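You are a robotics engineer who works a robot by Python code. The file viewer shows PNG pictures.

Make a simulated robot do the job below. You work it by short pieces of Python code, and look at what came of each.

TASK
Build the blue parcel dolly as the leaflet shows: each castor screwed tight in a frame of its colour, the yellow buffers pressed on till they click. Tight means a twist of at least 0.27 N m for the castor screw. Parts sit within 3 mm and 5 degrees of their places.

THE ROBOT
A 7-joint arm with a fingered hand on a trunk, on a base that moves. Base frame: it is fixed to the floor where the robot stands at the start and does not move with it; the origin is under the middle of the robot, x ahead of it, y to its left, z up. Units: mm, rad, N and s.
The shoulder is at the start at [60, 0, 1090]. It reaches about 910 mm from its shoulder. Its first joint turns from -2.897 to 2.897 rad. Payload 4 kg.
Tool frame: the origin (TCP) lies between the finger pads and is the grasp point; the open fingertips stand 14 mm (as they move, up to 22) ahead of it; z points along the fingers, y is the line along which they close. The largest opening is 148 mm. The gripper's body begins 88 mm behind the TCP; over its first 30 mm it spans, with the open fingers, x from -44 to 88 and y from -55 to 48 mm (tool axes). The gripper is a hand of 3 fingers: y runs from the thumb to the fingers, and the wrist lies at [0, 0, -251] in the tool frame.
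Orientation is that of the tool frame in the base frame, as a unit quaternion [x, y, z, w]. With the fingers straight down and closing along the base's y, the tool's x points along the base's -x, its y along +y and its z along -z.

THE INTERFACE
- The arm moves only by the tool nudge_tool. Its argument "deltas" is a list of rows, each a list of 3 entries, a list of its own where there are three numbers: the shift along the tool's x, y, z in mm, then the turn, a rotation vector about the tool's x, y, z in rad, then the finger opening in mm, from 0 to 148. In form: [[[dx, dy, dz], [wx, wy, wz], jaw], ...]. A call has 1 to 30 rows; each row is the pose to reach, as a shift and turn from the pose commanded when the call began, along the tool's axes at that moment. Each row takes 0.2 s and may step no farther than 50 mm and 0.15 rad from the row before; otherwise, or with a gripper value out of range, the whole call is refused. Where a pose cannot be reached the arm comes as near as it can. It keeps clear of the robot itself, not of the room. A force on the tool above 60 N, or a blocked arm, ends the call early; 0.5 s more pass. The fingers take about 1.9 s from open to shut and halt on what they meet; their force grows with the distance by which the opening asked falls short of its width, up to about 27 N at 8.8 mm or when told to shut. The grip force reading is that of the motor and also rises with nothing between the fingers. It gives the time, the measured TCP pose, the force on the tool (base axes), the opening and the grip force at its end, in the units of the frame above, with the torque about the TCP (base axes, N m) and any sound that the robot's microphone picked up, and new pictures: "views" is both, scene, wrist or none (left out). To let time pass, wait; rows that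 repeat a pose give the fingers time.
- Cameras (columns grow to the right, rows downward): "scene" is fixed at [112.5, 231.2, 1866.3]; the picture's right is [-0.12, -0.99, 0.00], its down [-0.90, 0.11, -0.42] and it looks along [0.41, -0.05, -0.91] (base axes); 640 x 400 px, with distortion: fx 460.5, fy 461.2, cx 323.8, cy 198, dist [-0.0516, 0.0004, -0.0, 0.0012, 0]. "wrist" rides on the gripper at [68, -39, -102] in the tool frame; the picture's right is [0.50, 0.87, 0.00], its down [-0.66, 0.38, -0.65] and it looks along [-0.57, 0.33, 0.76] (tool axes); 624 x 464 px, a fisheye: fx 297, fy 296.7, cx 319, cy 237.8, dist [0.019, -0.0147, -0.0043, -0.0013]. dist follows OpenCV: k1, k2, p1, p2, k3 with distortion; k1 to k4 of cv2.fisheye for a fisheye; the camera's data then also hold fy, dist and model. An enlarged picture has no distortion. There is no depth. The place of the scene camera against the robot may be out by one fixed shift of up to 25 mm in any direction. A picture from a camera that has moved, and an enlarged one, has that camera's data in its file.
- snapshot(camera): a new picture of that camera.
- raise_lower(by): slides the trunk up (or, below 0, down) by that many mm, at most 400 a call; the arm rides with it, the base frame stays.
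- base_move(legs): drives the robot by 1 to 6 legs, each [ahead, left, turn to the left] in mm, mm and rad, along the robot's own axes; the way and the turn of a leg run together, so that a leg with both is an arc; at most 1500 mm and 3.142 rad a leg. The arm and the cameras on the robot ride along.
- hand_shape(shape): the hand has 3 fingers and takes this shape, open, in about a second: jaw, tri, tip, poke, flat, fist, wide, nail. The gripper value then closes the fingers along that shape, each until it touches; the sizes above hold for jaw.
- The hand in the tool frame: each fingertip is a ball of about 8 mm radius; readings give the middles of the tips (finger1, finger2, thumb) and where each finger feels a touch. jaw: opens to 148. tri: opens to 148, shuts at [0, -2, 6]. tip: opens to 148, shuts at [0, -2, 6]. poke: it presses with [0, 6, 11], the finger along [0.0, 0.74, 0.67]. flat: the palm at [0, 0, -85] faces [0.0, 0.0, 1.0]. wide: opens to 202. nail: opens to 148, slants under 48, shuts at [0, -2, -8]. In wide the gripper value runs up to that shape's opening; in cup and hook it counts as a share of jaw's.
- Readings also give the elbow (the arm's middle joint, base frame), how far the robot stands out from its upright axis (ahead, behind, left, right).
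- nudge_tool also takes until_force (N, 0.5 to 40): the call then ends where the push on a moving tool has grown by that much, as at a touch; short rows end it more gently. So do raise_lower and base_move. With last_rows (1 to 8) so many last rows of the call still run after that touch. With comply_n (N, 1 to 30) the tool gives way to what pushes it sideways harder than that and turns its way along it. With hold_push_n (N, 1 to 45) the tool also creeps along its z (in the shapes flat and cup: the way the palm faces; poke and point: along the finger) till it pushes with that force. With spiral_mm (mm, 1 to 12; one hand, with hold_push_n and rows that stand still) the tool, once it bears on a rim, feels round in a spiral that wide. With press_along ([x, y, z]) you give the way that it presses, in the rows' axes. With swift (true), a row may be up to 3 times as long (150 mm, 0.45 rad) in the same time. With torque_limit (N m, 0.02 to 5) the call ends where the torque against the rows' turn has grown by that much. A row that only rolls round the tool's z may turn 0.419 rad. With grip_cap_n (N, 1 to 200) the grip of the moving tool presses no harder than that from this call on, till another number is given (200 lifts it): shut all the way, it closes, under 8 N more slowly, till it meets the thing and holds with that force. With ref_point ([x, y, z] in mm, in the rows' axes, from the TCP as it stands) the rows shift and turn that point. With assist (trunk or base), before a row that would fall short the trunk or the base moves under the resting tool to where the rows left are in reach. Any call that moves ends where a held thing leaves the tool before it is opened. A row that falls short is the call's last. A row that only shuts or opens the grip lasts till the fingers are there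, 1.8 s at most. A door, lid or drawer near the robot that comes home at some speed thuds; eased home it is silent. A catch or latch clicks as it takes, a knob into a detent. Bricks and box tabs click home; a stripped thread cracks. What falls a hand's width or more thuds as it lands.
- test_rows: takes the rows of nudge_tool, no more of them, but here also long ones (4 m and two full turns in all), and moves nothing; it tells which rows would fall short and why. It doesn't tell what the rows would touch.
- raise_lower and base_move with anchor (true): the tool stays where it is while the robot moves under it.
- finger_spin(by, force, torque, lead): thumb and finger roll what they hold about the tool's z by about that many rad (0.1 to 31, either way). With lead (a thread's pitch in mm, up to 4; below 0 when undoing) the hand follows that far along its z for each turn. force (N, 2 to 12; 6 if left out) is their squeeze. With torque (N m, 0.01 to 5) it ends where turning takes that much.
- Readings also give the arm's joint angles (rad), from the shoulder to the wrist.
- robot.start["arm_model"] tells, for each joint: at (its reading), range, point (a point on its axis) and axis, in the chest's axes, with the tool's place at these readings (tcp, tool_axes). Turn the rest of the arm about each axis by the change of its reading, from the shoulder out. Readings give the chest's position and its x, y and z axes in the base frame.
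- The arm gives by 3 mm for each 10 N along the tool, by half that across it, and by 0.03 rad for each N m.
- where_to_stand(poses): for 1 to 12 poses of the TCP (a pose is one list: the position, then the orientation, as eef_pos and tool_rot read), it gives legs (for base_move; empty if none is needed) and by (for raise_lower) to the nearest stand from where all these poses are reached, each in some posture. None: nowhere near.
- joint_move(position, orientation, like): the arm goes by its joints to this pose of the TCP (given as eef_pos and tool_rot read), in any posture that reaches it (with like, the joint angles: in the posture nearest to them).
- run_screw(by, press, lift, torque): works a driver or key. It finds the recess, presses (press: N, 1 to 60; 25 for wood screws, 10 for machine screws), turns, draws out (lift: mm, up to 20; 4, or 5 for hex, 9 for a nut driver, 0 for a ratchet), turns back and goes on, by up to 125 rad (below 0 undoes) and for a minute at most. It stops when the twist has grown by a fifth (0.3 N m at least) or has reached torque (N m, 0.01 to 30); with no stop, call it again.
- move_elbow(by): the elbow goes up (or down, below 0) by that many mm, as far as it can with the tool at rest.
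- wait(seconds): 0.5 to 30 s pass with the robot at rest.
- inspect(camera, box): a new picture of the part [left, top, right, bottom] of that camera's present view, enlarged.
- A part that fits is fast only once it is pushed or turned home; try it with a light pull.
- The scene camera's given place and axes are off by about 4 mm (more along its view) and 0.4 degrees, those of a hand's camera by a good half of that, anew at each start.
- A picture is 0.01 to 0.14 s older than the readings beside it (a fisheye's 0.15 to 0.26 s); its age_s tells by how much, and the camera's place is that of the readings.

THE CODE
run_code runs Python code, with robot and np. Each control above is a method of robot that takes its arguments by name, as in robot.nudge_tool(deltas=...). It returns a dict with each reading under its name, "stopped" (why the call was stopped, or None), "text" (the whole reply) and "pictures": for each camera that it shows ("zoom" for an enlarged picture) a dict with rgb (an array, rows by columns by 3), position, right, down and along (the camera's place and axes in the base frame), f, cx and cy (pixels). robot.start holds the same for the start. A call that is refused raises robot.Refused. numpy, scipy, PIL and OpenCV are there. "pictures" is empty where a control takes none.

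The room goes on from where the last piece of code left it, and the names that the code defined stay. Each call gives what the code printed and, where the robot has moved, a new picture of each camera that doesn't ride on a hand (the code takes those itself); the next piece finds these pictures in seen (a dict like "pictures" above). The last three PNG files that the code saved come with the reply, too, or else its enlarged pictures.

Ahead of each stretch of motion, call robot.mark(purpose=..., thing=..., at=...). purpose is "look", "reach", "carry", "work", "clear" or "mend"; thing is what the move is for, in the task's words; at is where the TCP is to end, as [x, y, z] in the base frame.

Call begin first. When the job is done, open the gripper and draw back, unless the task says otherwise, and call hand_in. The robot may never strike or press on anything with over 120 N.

Request:
begin()

```text
The code runs in /workdir/runs/start0.
clock: 0.0
eef_pos: [384.0, -145.5, 1134.6]
tool_rot: [0.0, 1.0, 0.0, 0.001]
wrist_force: [-0.8, -0.2, -0.4]
wrist_torque: [-0.03, -0.01, 0.0]
opening: 148.0
grasp_force: 0.0
shape: jaw
fingertips: [[71.2, 40.5, 6.6], [-70.9, 41.1, 5.9], [-0.3, -82.2, 6.5]]
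joint angles: [0.126, -0.014, -0.293, 1.824, -0.003, 1.332, -1.988]
elbow: [89.6, -13.1, 1427.4]
trunk travel left (down, up): [-525.0, 65.0]
robot x, y, heading: [-1.1, 0.5, -0.001]
stands out: [467.0, 285.0, 327.0, 261.0]
chest position: [0.4, -0.5, 1089.4]
chest axes: [[1.0, 0.0, 0.0], [0.0, 1.0, 0.0], [0.0, 0.0, 1.0]]
at 0 s; pictures: scene
```

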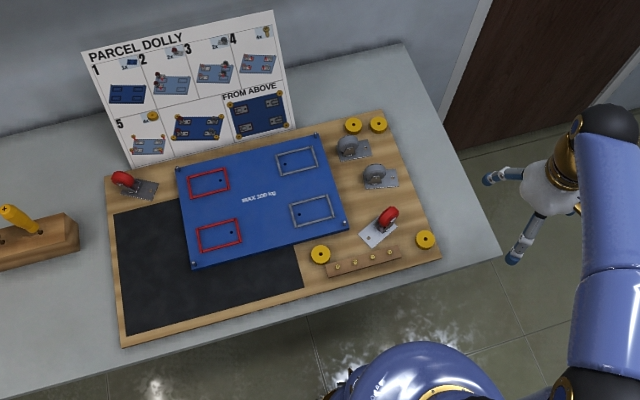

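```python
import json
print({k:v for k,v in robot.start.items() if k not in('pictures',)})
p=robot.start['pictures']['scene']
print({k:v for k,v in p.items() if k!='rgb'})
from PIL import Image
r=robot.inspect(camera='scene',box=[70,0,310,175])
print(r['text'])
z=r['pictures']['zoom']
print({k:v for k,v in z.items() if k!='rgb'}, z['rgb'].shape)
Image.fromarray(z['rgb']).save('a.png')
r=robot.inspect(camera='scene',box=[290,90,460,290])
Image.fromarray(r['pictures']['zoom']['rgb']).save('b.png')
r=robot.inspect(camera='scene',box=[0,130,200,300])
Image.fromarray(r['pictures']['zoom']['rgb']).save('c.png')
```

```text
{'stopped': None, 'text': 'clock: 0.0\neef_pos: [384.0, -145.5, 1134.6]\ntool_rot: [0.0, 1.0, 0.0, 0.001]\nwrist_force: [-0.8, -0.2, -0.4]\nwrist_torque: [-0.03, -0.01, 0.0]\nopening: 148.0\ngrasp_force: 0.0\nshape: jaw\nfingertips: [[71.2, 40.5, 6.6], [-70.9, 41.1, 5.9], [-0.3, -82.2, 6.5]]\njoint angles: [0.126, -0.014, -0.293, 1.824, -0.003, 1.332, -1.988]\nelbow: [89.6, -13.1, 1427.4]\ntrunk travel left (down, up): [-525.0, 65.0]\nrobot x, y, heading: [-1.1, 0.5, -0.001]\nstands out: [467.0, 285.0, 327.0, 261.0]\nchest position: [0.4, -0.5, 1089.4]\nchest axes: [[1.0, 0.0, 0.0], [0.0, 1.0, 0.0], [0.0, 0.0, 1.0]]', 'clock': 0.0, 'eef_pos': [384.0, -145.5, 1134.6], 'tool_rot': [0.0, 1.0, 0.0, 0.001], 'wrist_force': [-0.8, -0.2, -0.4], 'wrist_torque': [-0.03, -0.01, 0.0], 'opening': 148.0, 'grasp_force': 0.0, 'shape': 'jaw', 'fingertips': [[71.2, 40.5, 6.6], [-70.9, 41.1, 5.9], [-0.3, -82.2, 6.5]], 'joint angles': [0.126, -0.014, -0.293, 1.824, -0.003, 1.332, -1.988], 'elbow': [89.6, -13.1, 1427.4], 'trunk travel left (down, up)': [-525.0, 65.0], 'robot x, y, heading': [-1.1, 0.5, -0.001], 'stands out': [467.0, 285.0, 327.0, 261.0], 'chest position': [0.4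, -0.5, 1089.4], 'chest axes': [[1.0, 0.0, 0.0], [0.0, 1.0, 0.0], [0.0, 0.0, 1.0]], 'arm_model': {'at': [0.12619, -0.01344, -0.29269, 1.823, -0.00401, 1.33151, -1.9888], 'range': [[-2.86234, 2.86234], [-1.46608, 2.05949], [-2.56563, 2.56563], [0.03491, 2.56563], [-2.86234, 2.86234], [-2.00713, 2.00713], [-3.00197, 3.00197]], 'point': [[60.0, 0.0, -161.7], [60.0, 0.0, 0.2], [58.6, 0.1, 101.2], [88.8, -14.3, 337.2], [188.6, -58.8, 348.2], [383.8, -145.5, 296.0], [383.8, -145.5, 226.0]], 'axis': [[0.0, 0.0, -1.0], [0.1259, 0.992, 0.0], [-0.0134, 0.0017, 0.9999], [0.4067, 0.9135, 0.0039], [0.8879, -0.3943, -0.2371], [0.4059, 0.9139, 0.0], [0.0, 0.0, -1.0]], 'slides': [False, False, False, False, False, False, False], 'tcp': [383.8, -145.5, 45.4], 'tool_axes': [[-1.0, 0.0, 0.0], [0.0, 1.0, 0.0], [0.0, 0.0, -1.0]]}}
{'position': array([ 112.5,  231.2, 1866.3]), 'right': array([-0.1157, -0.9933,  0.    ]), 'down': array([-0.9035,  0.1052, -0.4155]), 'along': array([ 0.4127, -0.0481, -0.9096]), 'f': 460.5, 'cx': 323.8, 'cy': 198.0, 'fy': 461.2, 'dist': array([-0.0516,  0.0004, -0.    ,  0.0012,  0.    ]), 'model': 'radial', 'age_s': 0.113}
2.20 times; it has an f, cx and cy of its own
{'position': array([ 112.5,  231.2, 1866.3]), 'right': array([-0.1157, -0.9933,  0.    ]), 'down': array([-0.9035,  0.1052, -0.4155]), 'along': array([ 0.4127, -0.0481, -0.9096]), 'f': 1012.9, 'cx': 622.5, 'cy': 447.2, 'age_s': 0.113} (397, 640, 3)
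at 0 s; pictures: a.png, b.png, c.png
```

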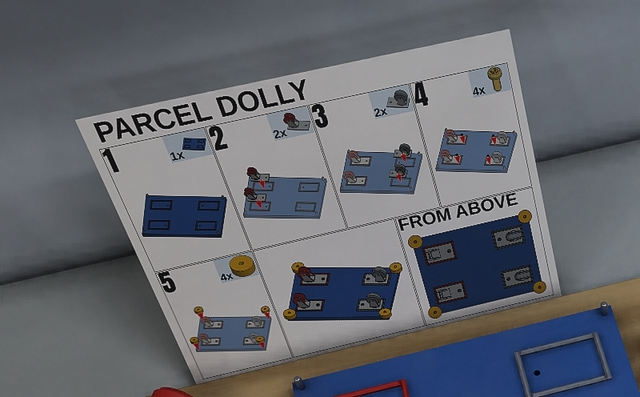

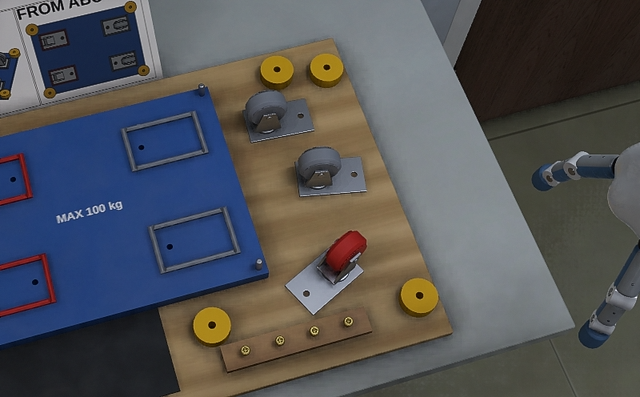

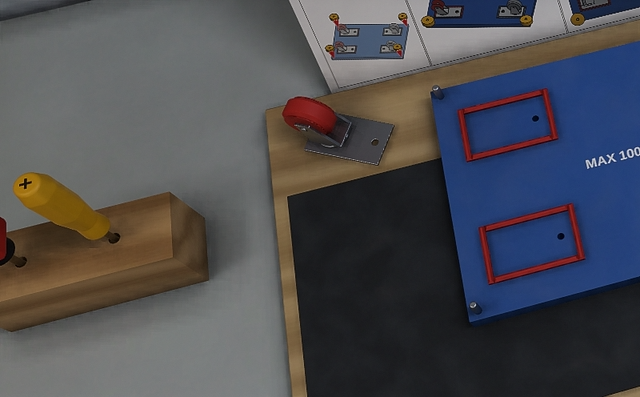

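```python
def zoom(cam,box,name=None):
    r=robot.inspect(camera=cam,box=[int(b) for b in box])
    z=r['pictures']['zoom']
    if name: Image.fromarray(z['rgb']).save(name)
    return z
z1=zoom('scene',[85,35,200,115],'a.png')
z2=zoom('scene',[180,15,295,95],'b.png')
z3=zoom('scene',[165,75,295,155],'c.png')
```

```text
at 0 s; pictures: a.png, b.png, c.png
```

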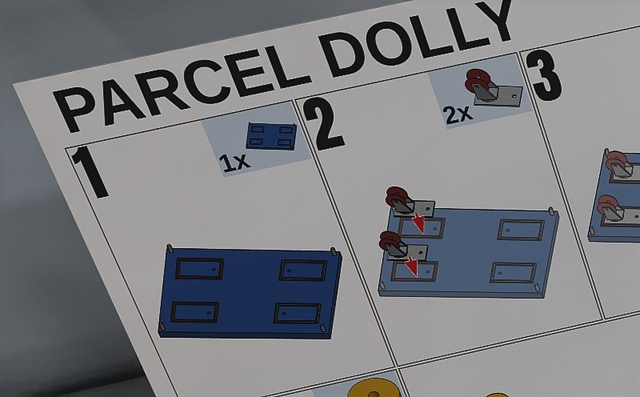

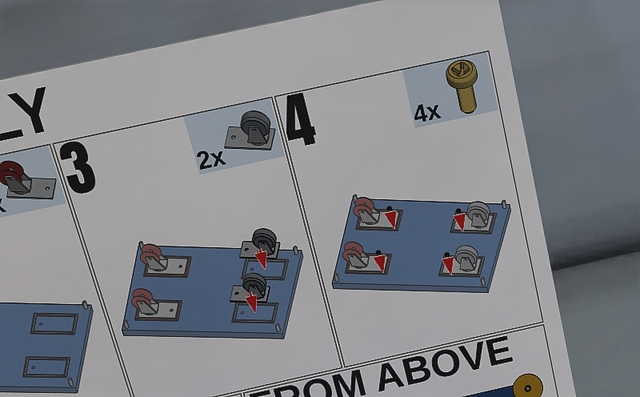

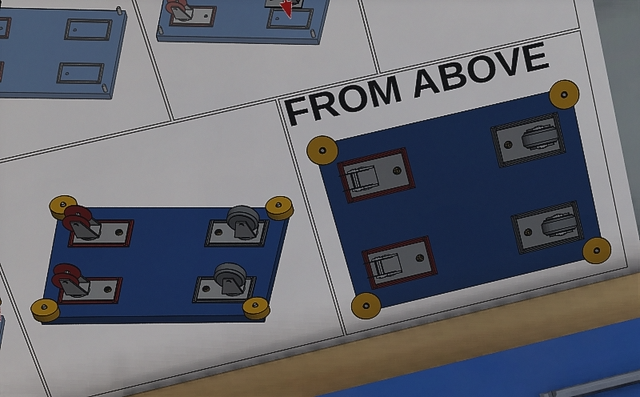

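```python
z1=zoom('scene',[305,200,445,290],'a.png')
z2=zoom('scene',[0,190,100,280],'b.png')
z3=zoom('scene',[100,100,200,205],'c.png')
```

```text
at 0 s; pictures: a.png, b.png, c.png
```

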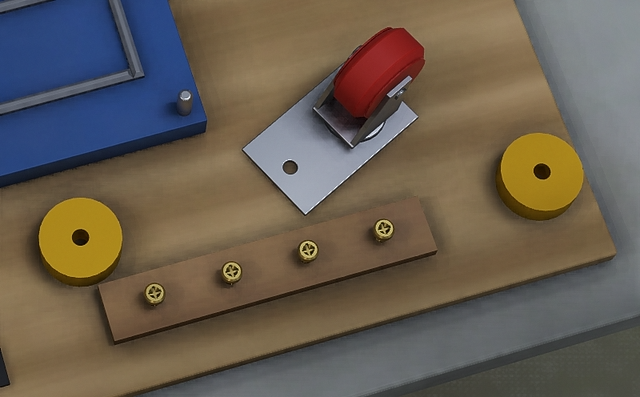

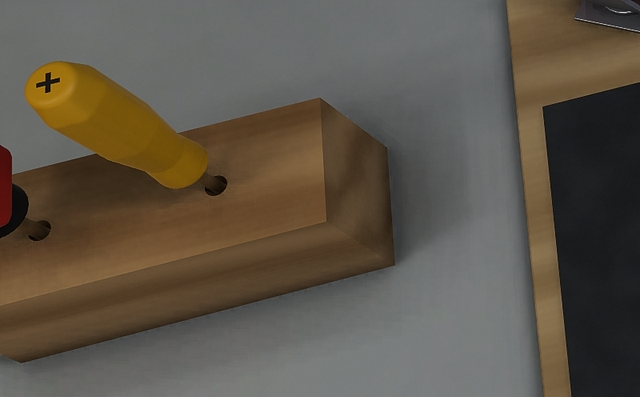

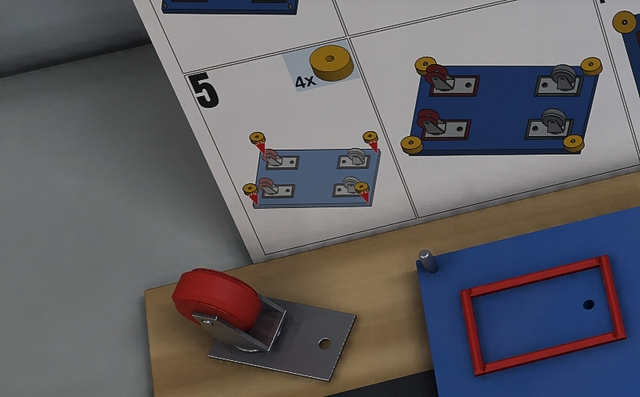

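```python
r=robot.snapshot(camera='wrist')
w0=r['pictures']['wrist']
print({k:v for k,v in w0.items() if k!='rgb'})
Image.fromarray(w0['rgb']).save('a.png')
s0=robot.snapshot(camera='scene')['pictures']['scene']
Image.fromarray(s0['rgb']).resize((1280,800),Image.LANCZOS).save('b.png')
```

```text
{'position': array([ 316.2, -184.9, 1235.6]), 'right': array([-4.990e-01,  8.666e-01,  7.000e-04]), 'down': array([0.6565, 0.3775, 0.653 ]), 'along': array([ 0.5656,  0.3263, -0.7574]), 'f': 297.0, 'cx': 319.0, 'cy': 237.8, 'fy': 296.7, 'dist': array([ 0.019 , -0.0147, -0.0043, -0.0013]), 'model': 'fisheye', 'age_s': 0.179}
at 0 s; pictures: a.png, b.png
```

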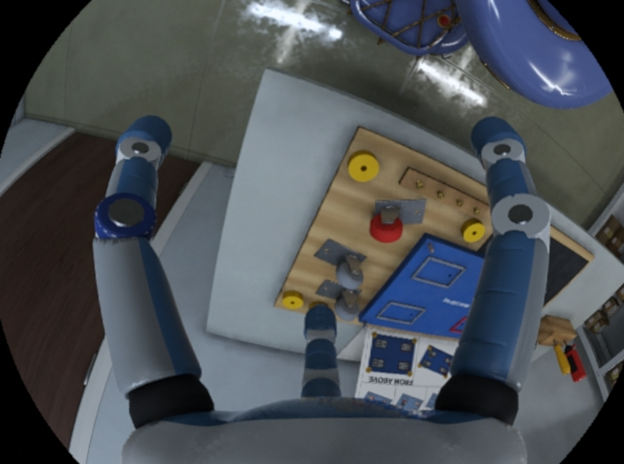

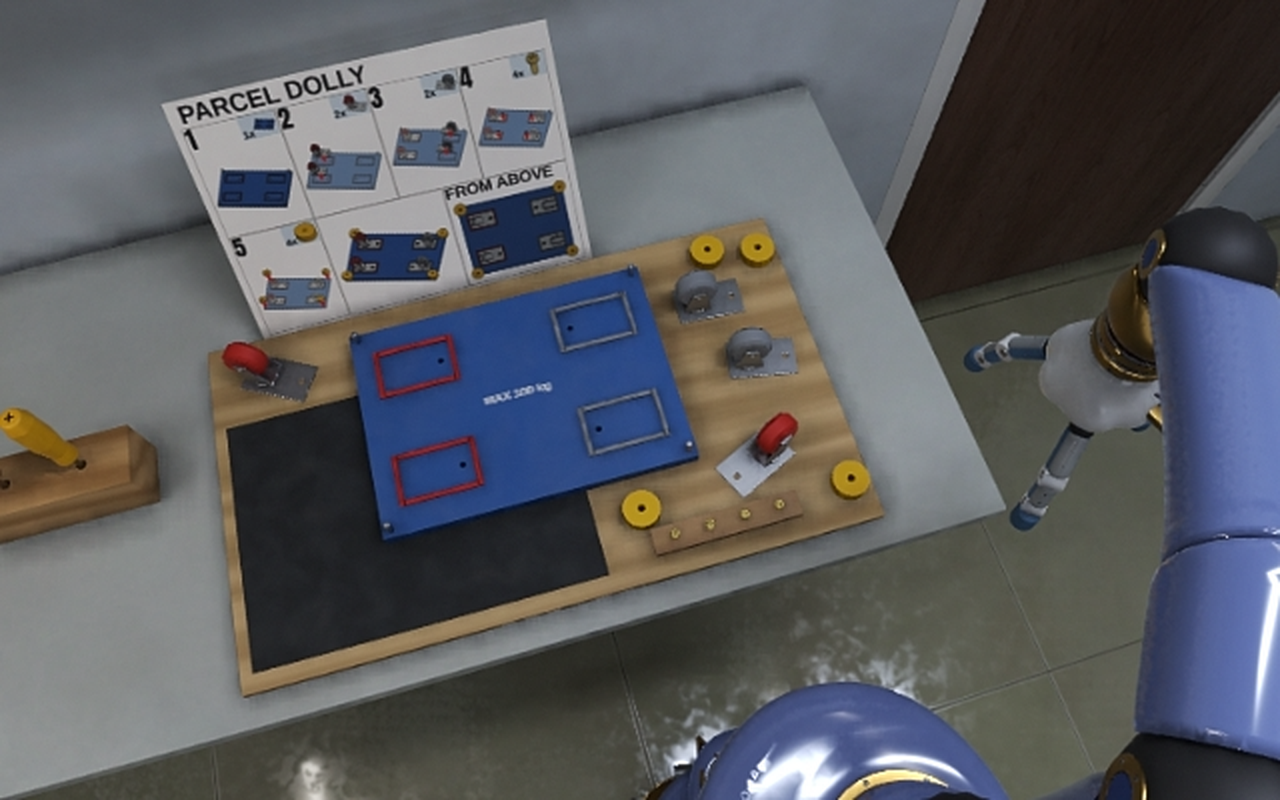

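```python
import cv2
from scipy.spatial.transform import Rotation as Rot
def ray(c,u,v):
    f=c['f']; fy=c.get('fy',f)
    m=c.get('model')
    K=np.array([[f,0,c['cx']],[0,fy,c['cy']],[0,0,1.]])
    pt=np.array([[[u,v]]],float)
    if m=='fisheye':
        x,y=cv2.fisheye.undistortPoints(pt,K,np.array(c['dist'],float))[0,0]
    elif m=='radial':
        x,y=cv2.undistortPoints(pt,K,np.array(c['dist'],float))[0,0]
    else:
        x,y=(u-c['cx'])/f,(v-c['cy'])/fy
    d=x*np.array(c['right'])+y*np.array(c['down'])+np.array(c['along'])
    return np.array(c['position'],float),d/np.linalg.norm(d)
def proj(c,P):
    P=np.atleast_2d(np.array(P,float))
    R=np.array([c['right'],c['down'],c['along']])
    q=(P-np.array(c['position']))@R.T
    f=c['f']; fy=c.get('fy',f); m=c.get('model')
    K=np.array([[f,0,c['cx']],[0,fy,c['cy']],[0,0,1.]])
    if m=='fisheye':
        return cv2.fisheye.projectPoints(q.reshape(-1,1,3),np.zeros(3),np.zeros(3),K,np.array(c['dist'],float))[0].reshape(-1,2)
    if m=='radial':
        return cv2.projectPoints(q,np.zeros(3),np.zeros(3),K,np.array(c['dist'],float))[0].reshape(-1,2)
    return np.c_[f*q[:,0]/q[:,2]+c['cx'],fy*q[:,1]/q[:,2]+c['cy']]
def onz(c,u,v,z):
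    o,d=ray(c,u,v); return o+d*(z-o[2])/d[2]
def tri(rays):
    A=np.zeros((3,3));b=np.zeros(3)
    for o,d in rays:
        M=np.eye(3)-np.outer(d,d);A+=M;b+=M@o
    P=np.linalg.solve(A,b)
    return P,[round(float(np.linalg.norm((np.eye(3)-np.outer(d,d))@(P-o))),2) for o,d in rays]
np.set_printoptions(precision=2,suppress=True,linewidth=160)
wa=zoom('wrist',[330,120,500,260],'a.png')
wb=zoom('wrist',[265,220,485,350],'b.png')
wc=zoom('wrist',[510,280,610,400],'c.png')
for c in (wa,wb,wc): print({k:v for k,v in c.items() if k!='rgb'},c['rgb'].shape)
```

```text
{'position': array([ 316.2, -184.9, 1235.6]), 'right': array([-0.5 ,  0.87,  0.  ]), 'down': array([0.66, 0.38, 0.65]), 'along': array([ 0.57,  0.33, -0.76]), 'f': 887.3, 'cx': -33.1, 'cy': 487.8, 'age_s': 0.179} (624, 624, 3)
{'position': array([ 316.2, -184.9, 1235.6]), 'right': array([-0.5 ,  0.87,  0.  ]), 'down': array([0.66, 0.38, 0.65]), 'along': array([ 0.57,  0.33, -0.76]), 'f': 733.5, 'cx': 141.1, 'cy': 173.2, 'age_s': 0.179} (624, 624, 3)
{'position': array([ 316.2, -184.9, 1235.6]), 'right': array([-0.5 ,  0.87,  0.  ]), 'down': array([0.66, 0.38, 0.65]), 'along': array([ 0.57,  0.33, -0.76]), 'f': 315.4, 'cx': -52.4, 'cy': -52.4, 'age_s': 0.179} (624, 624, 3)
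at 0 s; pictures: a.png, b.png, c.png
```

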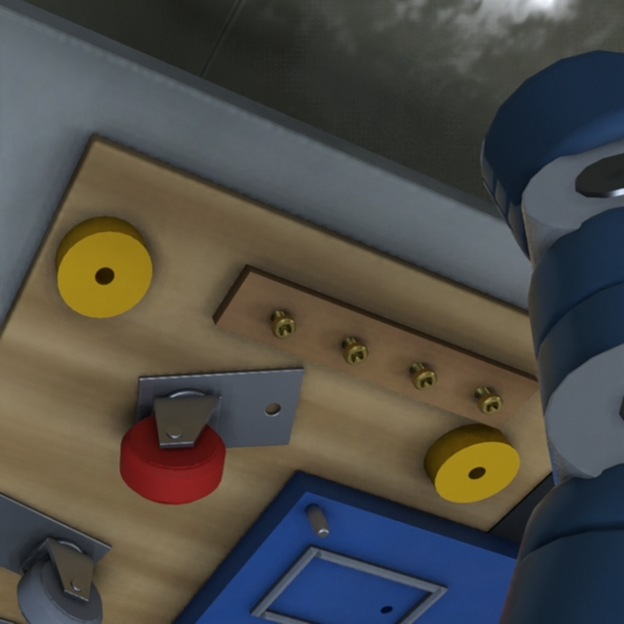

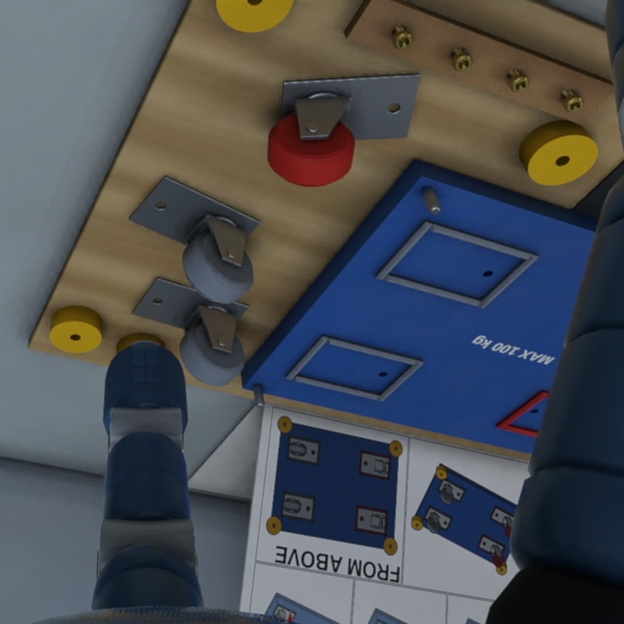

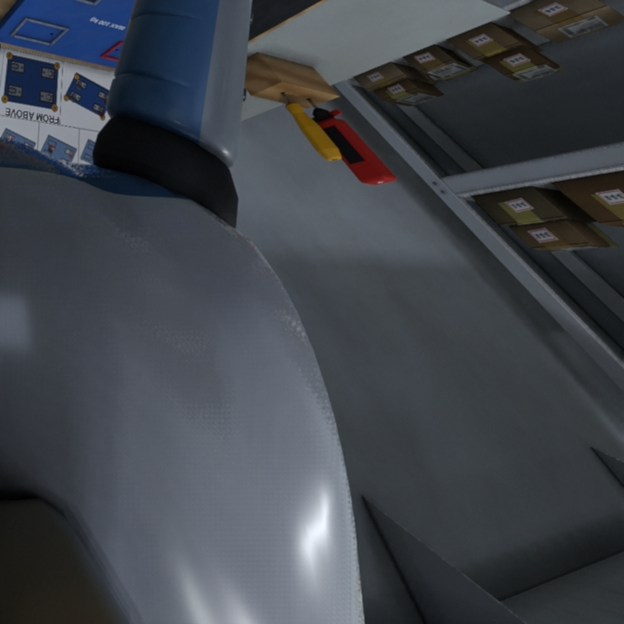

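```python
sa=zoom('scene',[305,200,445,290],'a.png')
sb=zoom('scene',[265,105,405,195],'b.png')
sc=zoom('scene',[165,160,355,280],'c.png')
for c in (sa,sb,sc): print({k:v for k,v in c.items() if k in('f','cx','cy')},c['rgb'].shape)
```

```text
{'f': 2023.0, 'cx': 94.1, 'cy': -8.7} (397, 640, 3)
{'f': 2026.7, 'cx': 270.7, 'cy': 409.8} (397, 640, 3)
{'f': 1513.0, 'cx': 531.8, 'cy': 125.3} (397, 640, 3)
at 0 s; pictures: a.png, b.png, c.png
```

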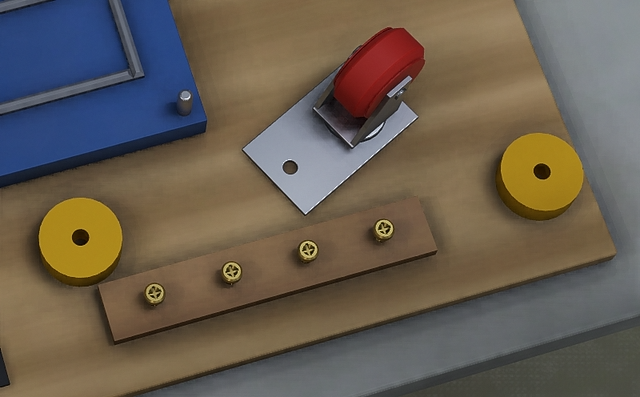

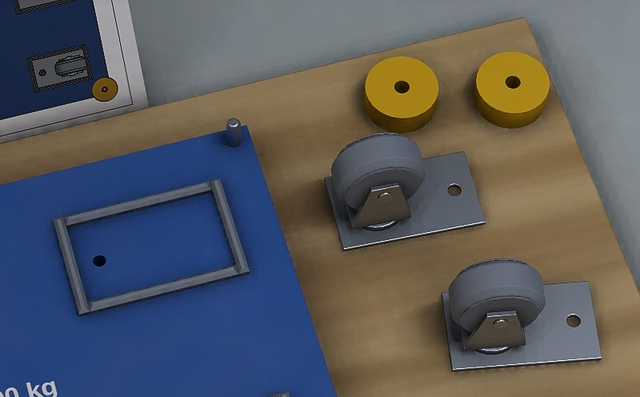

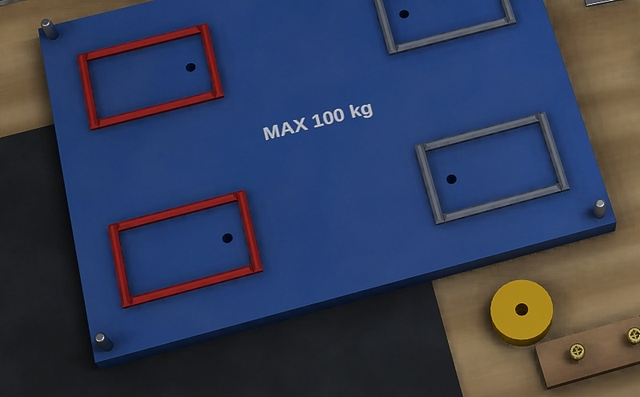

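```python
pairs={
'bufA(near right)':((sa,542,171),(wa,105,275.5)),
'bufB(near left)':((sa,80,237),(wa,477,472.5)),
'redhole':((sa,290,167),(wa,273,409)),
'redc1':((sa,305,214),(wa,303,369)),
'redc2':((sa,243,151),(wa,289,444)),
'redc3':((sa,418,117),(wa,139,378)),
'scr1':((sa,384,228),(wa,284,326)),
'scr2':((sa,308,249.5),(wa,356,352)),
'scr3':((sa,232,270.5),(wa,425,378)),
'scr4':((sa,154.5,292.5),(wa,490,403)),
'boardcorner':((sa,615,255),(wa,94,139)),
'pinNR top':((sa,185,96),(wa,323,532)),
'holeNR':((sc,451.5,179),(wb,488,273.5)),
'holeFR':((sb,99.5,261),(wb,383,374)),
'grey near hole':((sb,573,321),(wb,161,205.5)),
'grey far hole':((sb,454.5,190),(wb,158,301)),
'buf far right':((sb,512.5,82),(wb,75.5,337.5)),
'pinFR top':((sb,233.5,123),(wb,261,404)),
'holeFL':((sc,190.5,67.5),(wb,535,410.5)),
'strip corner':((sa,437,251),(wa,248,268)),
}
for k,(a,b) in pairs.items():
    print(k,*tri([ray(*a),ray(*b)]))
```

```text
bufA(near right) [439.48 -39.93 877.34] [6.09, 6.09]
bufB(near left) [435.34 201.48 870.66] [7.45, 7.45]
redhole [463.32  86.57 860.09] [6.76, 6.76]
redc1 [437.42  83.01 859.14] [7.07, 7.07]
redc2 [475.59 109.67 860.29] [7.35, 7.35]
redc3 [482.26  14.46 861.58] [6.33, 6.33]
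scr1 [419.34  46.73 875.92] [6.4, 6.4]
scr2 [413.2   87.03 874.31] [6.57, 6.57]
scr3 [407.05 127.18 873.92] [6.78, 6.78]
scr4 [401.07 167.76 872.73] [7.31, 7.31]
boardcorner [397.45 -72.9  856.33] [6.87, 6.87]
pinNR top [495.67 139.02 895.41] [6.61, 6.61]
holeNR [534.94 239.05 874.54] [6.97, 6.97]
holeFR [671.28 261.03 873.79] [6.35, 6.35]
grey near hole [607.23   2.92 863.2 ] [4.97, 4.97]
grey far hole [698.64  54.97 861.65] [4.67, 4.67]
buf far right [757.84  12.65 874.96] [3.89, 3.89]
pinFR top [737.72 178.03 893.76] [4.54, 4.54]
holeFL [647.31 421.45 871.47] [7.24, 7.24]
strip corner [408.35  19.54 863.09] [6.88, 6.88]
at 0 s; pictures: none, as the robot has not moved
```

```python
from PIL import ImageDraw
def draw(c,pts,name,col='lime',scale=1,r=3):
    im=Image.fromarray(c['rgb']).resize((c['rgb'].shape[1]*scale,c['rgb'].shape[0]*scale),Image.LANCZOS); d=ImageDraw.Draw(im)
    for u,v in proj(c,pts):
        u=(u+.5)*scale-.5; v=(v+.5)*scale-.5
        d.line([u-r,v,u+r,v],fill=col); d.line([u,v-r,u,v+r],fill=col)
    im.save(name)
st=robot.start
Rt=Rot.from_quat(st['tool_rot']).as_matrix(); Pt=np.array(st['eef_pos'])
tips=np.array(st['fingertips'])@Rt.T+Pt
print(tips)
sf=zoom('scene',[470,150,600,280])
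draw(sf,tips,'a.png',scale=2,r=8)
draw(w0,tips,'b.png',scale=2,r=8)
print(robot.inspect(camera='scene',box=[0,190,60,260])['text'])
sd=zoom('scene',[0,180,107,280],'c.png')
```

```text
[[ 312.81 -105.   1127.86]
 [ 454.91 -104.4  1128.84]
 [ 384.31 -227.7  1128.1 ]]
5.51 times; it has an f, cx and cy of its own
at 0 s; pictures: a.png, b.png, c.png
```

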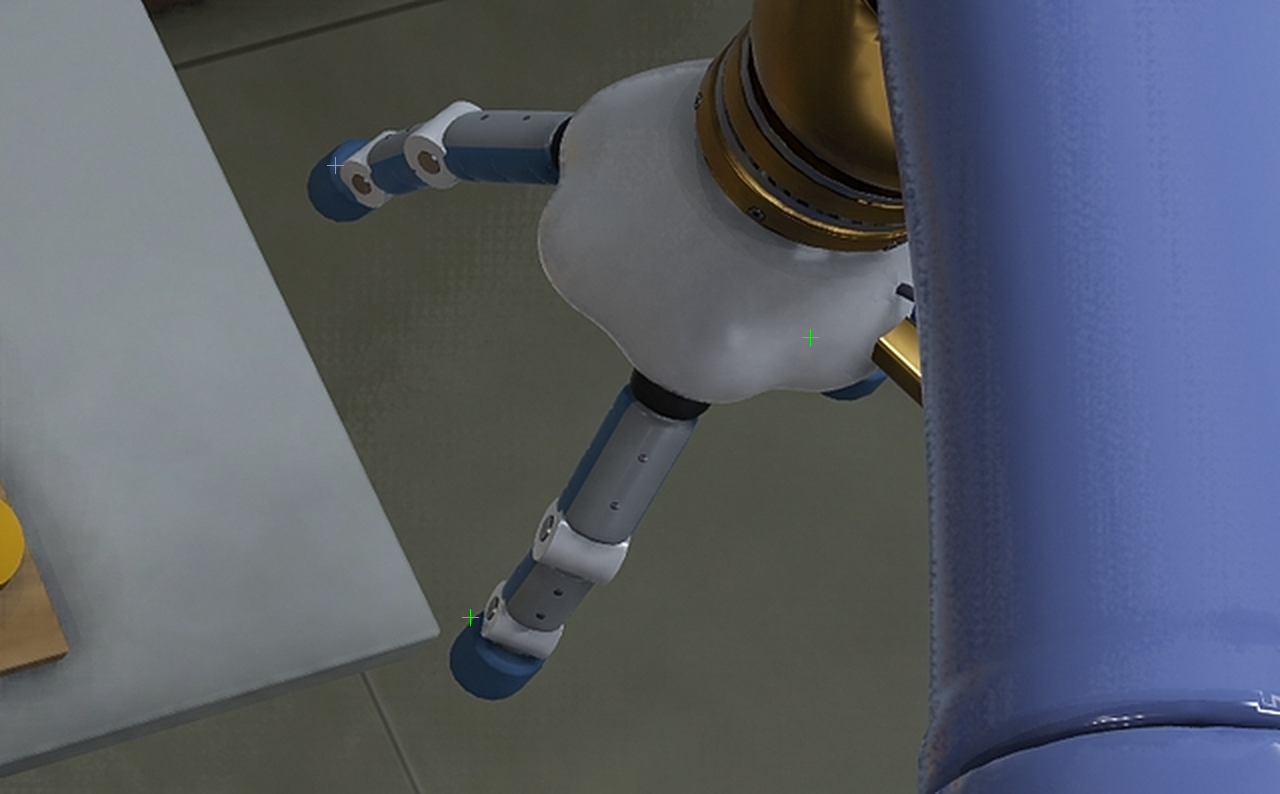

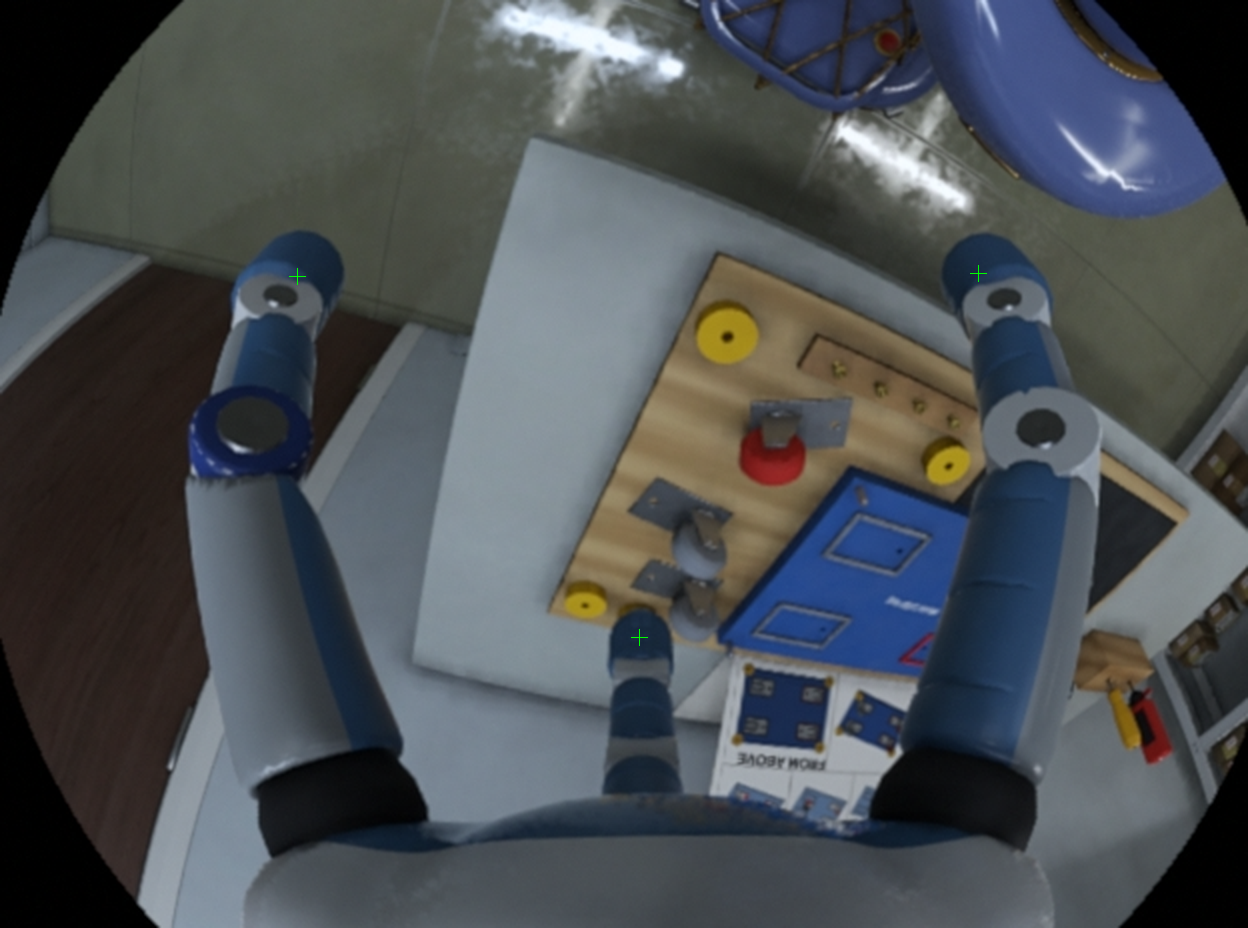

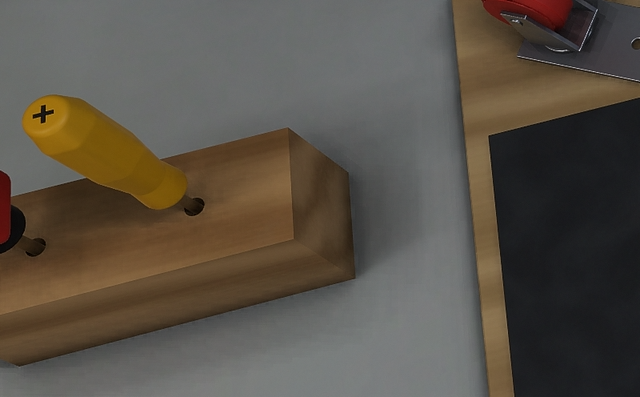

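```python
from scipy.optimize import least_squares
def adj(c,t,w):
    c=dict(c); R=Rot.from_rotvec(w).as_matrix()
    c['position']=np.array(c['position'])+t
    for k in('right','down','along'): c[k]=R@np.array(c[k])
    return c
def res(x):
    out=[]
    for k,(a,b) in pairs.items():
        ca=adj(a[0],x[:3],x[3:6]); cb=adj(b[0],x[6:9],x[9:12])
        o1,d1=ray(ca,*a[1:]);o2,d2=ray(cb,*b[1:])
        n=np.cross(d1,d2);n/=np.linalg.norm(n)
        out.append(n@(o1-o2)/0.7)
    cs=adj(sf,x[:3],x[3:6])
    out+=list((proj(cs,tips[:2])-np.array([[490,655],[342,183]])/2).ravel()/5)
    out+=list(x[:3]/15)+list(x[3:6]/0.005)+list(x[6:9]/1.5)+list(x[9:12]/0.003)
    # flatness: plate holes & deck holes
    def T(k):
        a,b=pairs[k]
        return tri([ray(adj(a[0],x[:3],x[3:6]),*a[1:]),ray(adj(b[0],x[6:9],x[9:12]),*b[1:])])[0]
    for grp in (['redhole','redc1','redc2','redc3','grey near hole','grey far hole'],['holeNR','holeFR','holeFL'],['bufA(near right)','bufB(near left)','buf far right'],['scr1','scr2','scr3','scr4']):
        zz=np.array([T(k)[2] for k in grp]); out+=list((zz-zz.mean())/0.8)
    return np.array(out)
s=least_squares(res,np.zeros(12),x_scale=[1,1,1,.001,.001,.001]*2)
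X=s.x; print(X[:3],X[3:6]*57.3,X[6:9],X[9:]*57.3, s.cost)
for k,(a,b) in pairs.items():
    print(k,*tri([ray(adj(a[0],X[:3],X[3:6]),*a[1:]),ray(adj(b[0],X[6:9],X[9:12]),*b[1:])]))
```

```text
[ 16.13  -5.44 -19.16] [ 0.07 -0.21 -0.33] [-0.98 -0.58  0.15] [ 0.01 -0.05  0.13] 12.194844718584108
bufA(near right) [444.84 -39.92 878.33] [0.13, 0.13]
bufB(near left) [439.25 196.39 877.62] [0.13, 0.13]
redhole [467.44  84.4  864.77] [0.1, 0.1]
redc1 [441.83  80.81 864.08] [0.2, 0.2]
redc2 [479.44 107.04 865.33] [0.68, 0.68]
redc3 [486.92  13.73 863.92] [0.21, 0.21]
scr1 [424.07  45.26 880.07] [0.39, 0.39]
scr2 [417.81  84.67 879.47] [0.44, 0.44]
scr3 [411.6  123.84 879.92] [0.42, 0.42]
scr4 [405.63 163.38 879.44] [0.1, 0.1]
boardcorner [403.05 -72.66 858.  ] [0.21, 0.21]
pinNR top [498.96 135.85 900.47] [0.12, 0.12]
holeNR [537.02 233.25 881.57] [0.16, 0.16]
holeFR [670.85 254.65 881.04] [0.2, 0.2]
grey near hole [611.44   2.27 864.29] [0.1, 0.1]
grey far hole [700.75  53.29 864.72] [0.03, 0.03]
buf far right [759.8   11.4  877.26] [0.01, 0.01]
pinFR top [736.95 173.68 899.5 ] [0.61, 0.61]
holeFL [646.1  410.21 880.91] [0.06, 0.06]
strip corner [413.35  18.5  866.98] [0.04, 0.04]
at 0 s; pictures: none, as the robot has not moved
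```

```python
SC=lambda c: adj(c,X[:3],X[3:6])
WC=lambda c: adj(c,X[6:9],X[9:12])
def ortho(c,z,xr,yr,s=1.0):
    # top view: up = +x, left = +y
    xs=np.arange(xr[1],xr[0],-1/s); ys=np.arange(yr[1],yr[0],-1/s)
    Xg,Yg=np.meshgrid(xs,ys,indexing='ij')
    P=np.c_[Xg.ravel(),Yg.ravel(),np.full(Xg.size,z)]
    uv=proj(c,P).reshape(len(xs),len(ys),2).astype(np.float32)
    return cv2.remap(c['rgb'],uv[...,0],uv[...,1],cv2.INTER_CUBIC)
def grid(img,xr,yr,s,step=50,col=(255,255,0)):
    im=Image.fromarray(img); d=ImageDraw.Draw(im)
    for x in np.arange(np.ceil(xr[0]/step)*step,xr[1],step):
        v=(xr[1]-x)*s; d.line([0,v,8,v],fill=col); d.text((10,v-5),str(int(x)),fill=col)
        for y in np.arange(np.ceil(yr[0]/step)*step,yr[1],step):
            u=(yr[1]-y)*s; d.line([u-2,v,u+2,v],fill=col); d.line([u,v-2,u,v+2],fill=col)
    for y in np.arange(np.ceil(yr[0]/step)*step,yr[1],step):
        u=(yr[1]-y)*s; d.text((u-8,0),str(int(y)),fill=col)
    return im
xr=(150,950);yr=(-250,1000)
grid(ortho(SC(s0),863,xr,yr,1),xr,yr,1).save('a.png')
S=lambda c,u,v,z: onz(SC(c),u,v,z)
print('holes',S(sc,227.5,238,881),S(sc,190.5,67.5,881),S(sc,451.5,179,881),S(sb,99.5,261,881))
print('pins',S(sc,101,339,900),S(sc,46,23,900),S(sa,185,96,900),S(sb,233.5,123,900))
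print('yellow top', tri([ray(SC(sd),42,114),ray(WC(wc),333,157)]))
print('yellow hole', tri([ray(SC(sd),194,206),ray(WC(wc),287,93)]))
print('red hole', tri([ray(SC(sd),35,247),ray(WC(wc),307,98)]))
print('leaflet', [S(s0,u,v,z) for u,v,z in[(134,168,862),(296,127,862)]])
```

```text
holes [512.41 388.8  881.  ] [645.99 410.2  881.  ] [537.09 233.28 881.  ] [670.65 254.7  881.  ]
pins [445.04 469.55 900.  ] [684.05 507.74 900.  ] [499.01 135.83 900.  ] [737.3  173.44 900.  ]
yellow top (array([ 551.45,  809.22, 1040.03]), [0.31, 0.31])
yellow hole (array([542.87, 799.43, 923.92]), [2.16, 2.16])
red hole (array([535.35, 888.68, 916.08]), [0.54, 0.54])
leaflet [array([716.97, 625.22, 862.  ]), array([785.07, 218.2 , 862.  ])]
at 0 s; pictures: a.png
```

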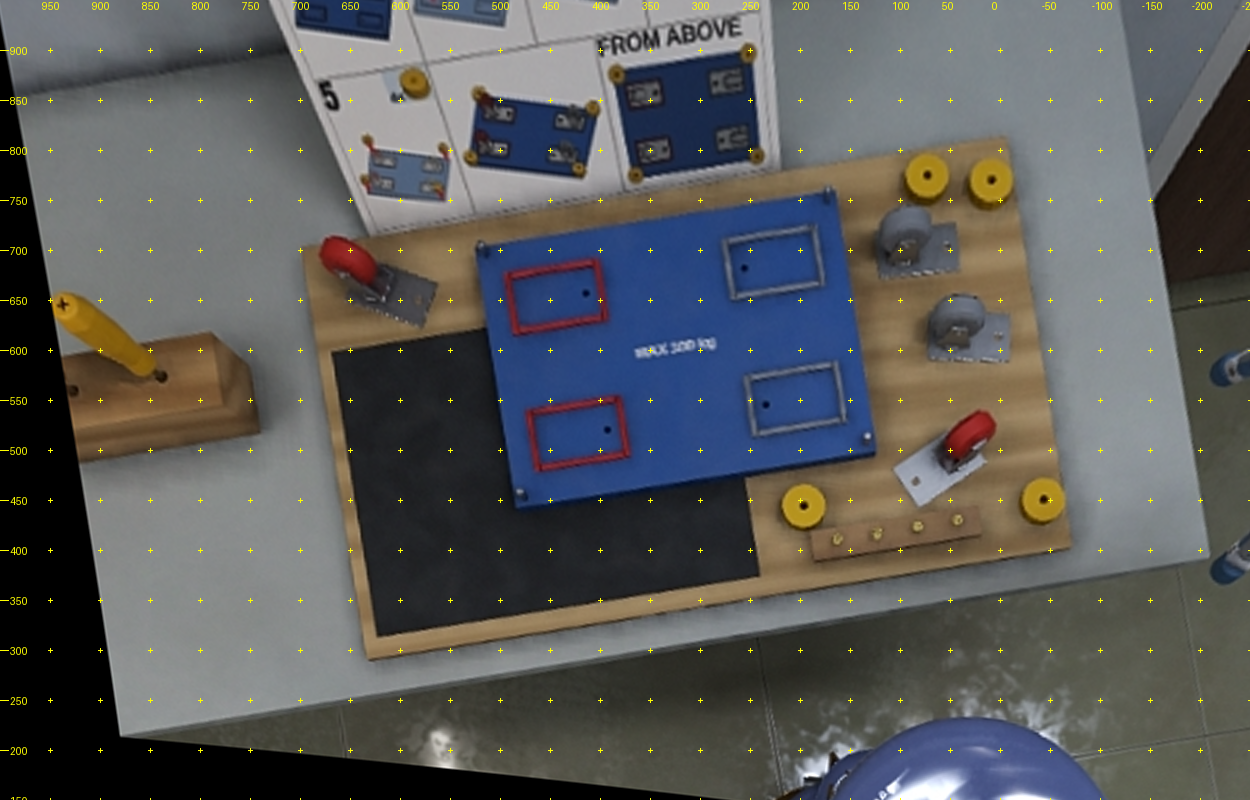

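```python
wbody=zoom('wrist',[330,0,620,200],'a.png')
sbody=zoom('scene',[280,260,640,400],'b.png')
def quat_down(yaw):
    # yaw=0: start orientation (tool y along base +y)
    return (Rot.from_euler('z',yaw)*Rot.from_quat([0,1,0,0])).as_quat()
def pose(p,yaw): return list(map(float,p))+list(map(float,quat_down(yaw)))
for name,ps in {'right':[[760,11,875],[765,76,875],[445,-40,875],[737,173,900],[684,508,900],[445,470,900]],
   'left':[[670,640,900],[650,450,920],[512,430,920]],
   'driver':[[535,889,1080],[535,889,1200]],
   'screws':[[424,45,1080],[405,163,1080],[646,410,1090],[670,255,1090],[512,389,1090]],
   'all':[[760,11,875],[445,-40,875],[670,640,900]]}.items():
    r=robot.where_to_stand(poses=[pose(p,0) for p in ps]); print(name,r['text'])
```

```text
right legs: [[225.0, 150.0, 0.0]]
by: -200.0
left legs: [[150.0, 525.0, 0.0]]
by: -200.0
driver legs: [[0.0, 750.0, 0.0]]
by: 0.0
screws legs: [[75.0, 225.0, 0.0]]
by: 0.0
all legs: [[225.0, 300.0, 0.0]]
by: -200.0
at 0 s; pictures: scene, a.png, b.png
```

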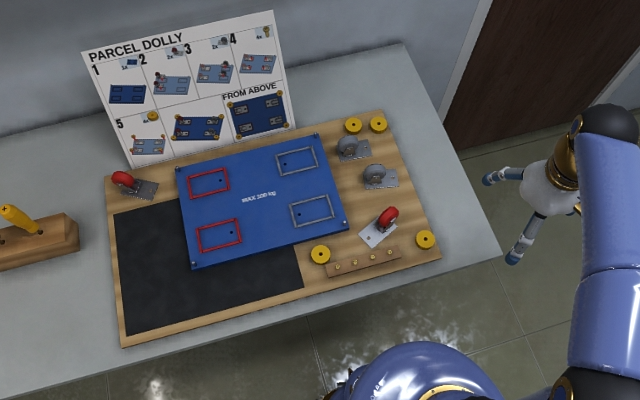

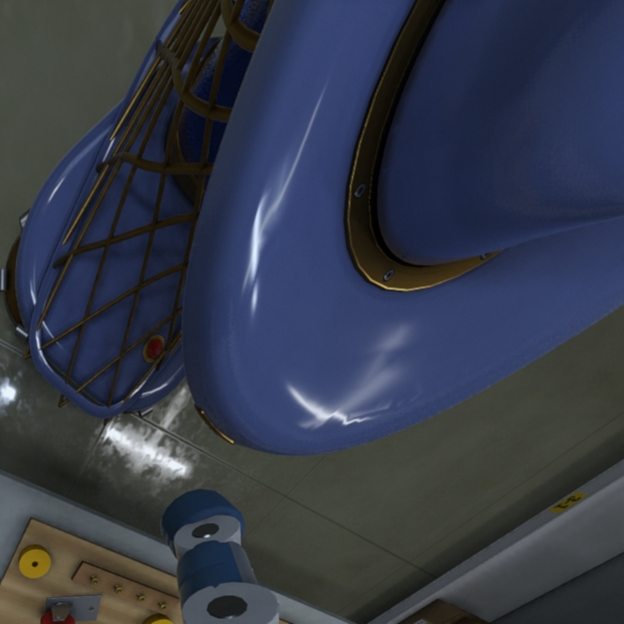

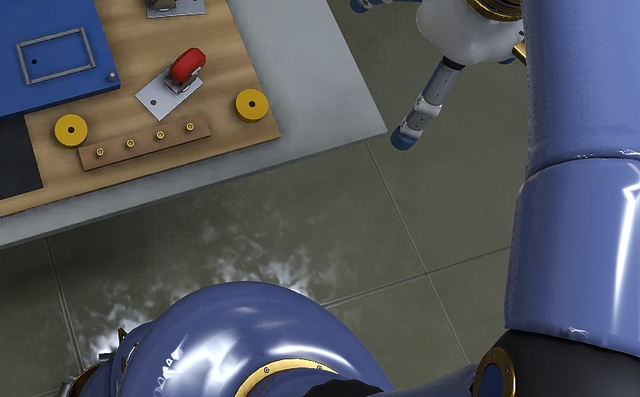

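```python
pts=[(125,370),(150,325),(195,291),(245,281),(300,295),(350,335),(388,390)]
for z in (800,850,900,950):
    P=np.array([S(sbody,u,v,z) for u,v in pts])
    A=np.c_[2*P[:,0],2*P[:,1],np.ones(len(P))]; b=(P[:,:2]**2).sum(1); c=np.linalg.lstsq(A,b,rcond=None)[0]
    print(z,c[:2],np.sqrt(c[2]+c[0]**2+c[1]**2))
pts=[(185,350),(200,410),(270,452),(350,447),(450,405),(550,350),(210,200),(240,90)]
for z in (800,850,900,950):
    P=np.array([onz(WC(wbody),u,v,z) for u,v in pts])
    print(z,np.hypot(P[:,0]-60,P[:,1]),np.hypot(P[:,0],P[:,1]))
# table corners
print('table corner near right',tri([ray(SC(sbody),386,131),ray(WC(w0),266,69)]))
print('table corner far right',tri([ray(SC(s0),402.5,43),ray(WC(w0),207,331)]))
print('leaflet top', [ray(SC(s0),*p) for p in [(81,51.5),(272.5,9.5)]])
th=np.radians(9.05); nvec=np.array([np.cos(th),np.sin(th),0]); uvec=np.array([-np.sin(th),np.cos(th),0])
bl=[S(s0,u,v,855) for u,v in[(134,168),(296,127)]]
for p,b in zip([(81,51.5),(272.5,9.5)],bl):
    o,d=ray(SC(s0),*p); t=((b-o)@uvec)/(d@uvec); P=o+t*d; print(b,b@nvec,b@uvec,P,P@nvec)
```

```text
800 [72.36 20.81] 166.0705216701137
850 [75.04 30.59] 158.14080190443013
900 [77.73 40.38] 150.2110821387467
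950 [80.42 50.17] 142.2813623730631
800 [131.55 160.57 209.56 254.15 291.17 325.54  99.22 105.91] [191.22 218.95 252.9  279.69 298.45 319.23 143.5  130.48]
850 [149.21 167.05 191.98 217.31 238.91 262.72 122.9  122.41] [207.94 226.82 241.92 251.44 254.58 263.34 168.96 155.09]
900 [168.47 177.97 182.43 188.14 192.36 203.6  147.2  142.84] [226.   237.91 237.86 231.85 219.47 214.88 194.43 180.92]
950 [188.84 192.57 182.18 170.62 156.66 152.56 171.86 165.75] [245.1  251.78 241.07 223.23 197.84 179.97 219.92 207.52]
table corner near right (array([ 396.61, -215.47,  846.19]), [0.34, 0.34])
table corner far right (array([1043.2 , -110.5 ,  844.67]), [0.63, 0.63])
leaflet top [(array([ 128.63,  225.76, 1847.14]), array([ 0.65,  0.38, -0.65])), (array([ 128.63,  225.76, 1847.14]), array([ 0.74,  0.02, -0.68]))]
[721.15 628.06 855.  ] 810.9686937127323 506.8100550631822 [ 857.89  649.84 1120.25] 949.4289340850172
[789.73 218.15 855.  ] 814.2180833059173 91.21266109112428 [ 944.25  242.76 1098.95] 970.6794292174424
at 0 s; pictures: none, as the robot has not moved
```

```python
c1=zoom('scene',[345,195,425,255],'a.png')
c2=zoom('scene',[95,160,175,210],'b.png')
c3=zoom('scene',[320,125,420,195],'c.png')
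nu=lambda P: np.array([P@nvec,P@uvec,P[2]])
for k,(a,b) in {'red axle':((sa,400,95),(wa,174,433)),'grey near axle':((sb,501,324),(wb,232,255)),'grey far axle':((sb,384,197),(wb,222,338))}.items():
    P,e=tri([ray(SC(a[0]),*a[1:]),ray(WC(b[0]),*b[1:])]); print(k,P,e,nu(P))
```

```text
red axle [486.96  28.12 899.49] [0.4, 0.4] [485.32 -48.83 899.49]
grey near axle [596.79  48.2  900.94] [0.55, 0.55] [596.94 -46.28 900.94]
grey far axle [682.24  97.75 895.97] [0.58, 0.58] [689.13 -10.78 895.97]
at 0 s; pictures: a.png, b.png, c.png
```

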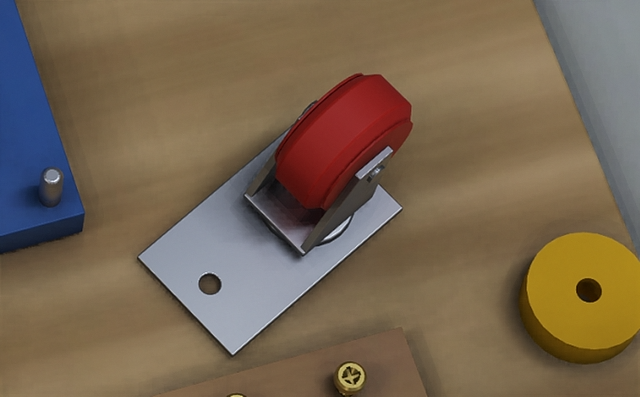

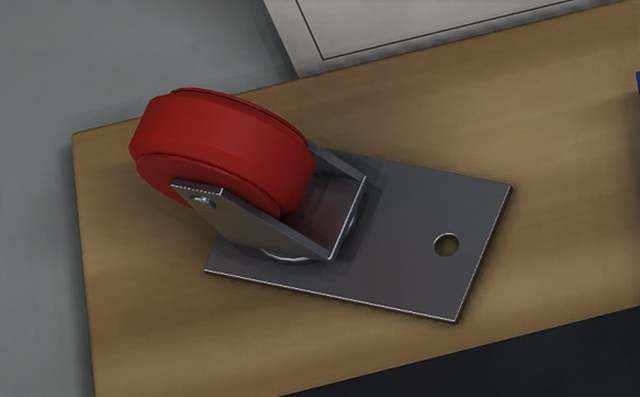

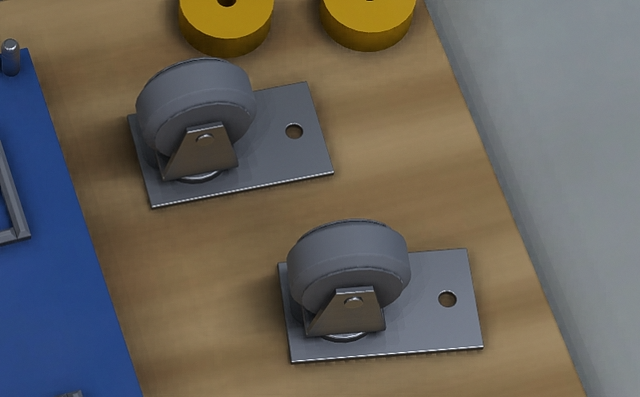

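```python
cast={
'R1':(c1,[(138,258),(232,355),(403,208)],(210,284),(379,171)),
'R2':(c2,[(511,185),(455,321),(205,270)],(446.5,244.5),(203,202)),
'G1':(c3,[(467,248),(483,347),(292,361),(278,263)],(447.5,298.5),(354,302)),
'G2':(c3,[(306,81),(334,173),(152,206),(127,116)],(294,131),(205,139)),
}
info={}
for k,(c,cor,h,ax) in cast.items():
    C=np.array([S(c,u,v,864.3) for u,v in cor]); H=S(c,*h,864.3)
    w=C[1]-C[0]; l=C[1]-C[2]
    ang=np.degrees(np.arctan2(l[1],l[0])); ex=l/np.linalg.norm(l); ey=np.array([-ex[1],ex[0],0])
    ctr=(C[0]+C[2])/2
    print(k,'W,L',np.linalg.norm(w),np.linalg.norm(l),'ang',ang,np.degrees(np.arctan2(w[1],w[0])),'ctr',ctr,'hole',(H-ctr)@ex,(H-ctr)@ey)
    for z in (896,899,902):
        A=S(c,*ax,z); print('   axle',z,(A-ctr)@ex,(A-ctr)@ey)
    info[k]=dict(ctr=ctr,ang=ang,ex=ex,ey=ey)
f1=zoom('scene',[185,210,255,260],'a.png')
f2=zoom('scene',[180,160,250,205],'b.png')
f3=zoom('scene',[280,185,355,235],'c.png')
```

```text
R1 W,L 46.506500571214424 81.27413042991066 ang 123.93333175187932 -145.60476719286075 ctr [483.27  60.28 864.3 ] hole 28.63585820949077 -0.17386623807937124
   axle 896 -31.99844248981091 14.24018261193996
   axle 899 -30.840060082045518 14.831971425010796
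   axle 902 -29.681677674280184 15.423760238081599
R2 W,L 47.078152461293065 80.76028303653271 ang -109.21269191532527 160.77308248118592 ctr [657.02 607.7  864.3 ] hole 28.42166988696396 0.15235377152610907
   axle 896 -31.262044083680298 -13.973994177562869
   axle 899 -29.47740281181712 -15.10726184827004
   axle 902 -27.692761539953946 -16.240529518977212
G1 W,L 47.35779198309762 80.79625510435613 ang -92.37098346535258 177.4151144877664 ctr [612.63  30.48 864.3 ] hole 28.70539789937455 0.26008647712511673
   axle 896 -16.31658131939508 -14.099970371199422
   axle 899 -16.817366646426734 -15.60625978540804
   axle 902 -17.31815197345838 -17.112549199616883
G2 W,L 47.84574268659562 80.88969005175872 ang -85.34493796188713 -174.5538194677534 ctr [698.55  82.01 864.3 ] hole 28.819937569960906 0.1260884101466326
   axle 896 -15.992783696096907 -14.01698248857225
   axle 899 -16.54012059323731 -15.727646324405926
   axle 902 -17.087457490377734 -17.43831016023983
at 0 s; pictures: a.png, b.png, c.png
```

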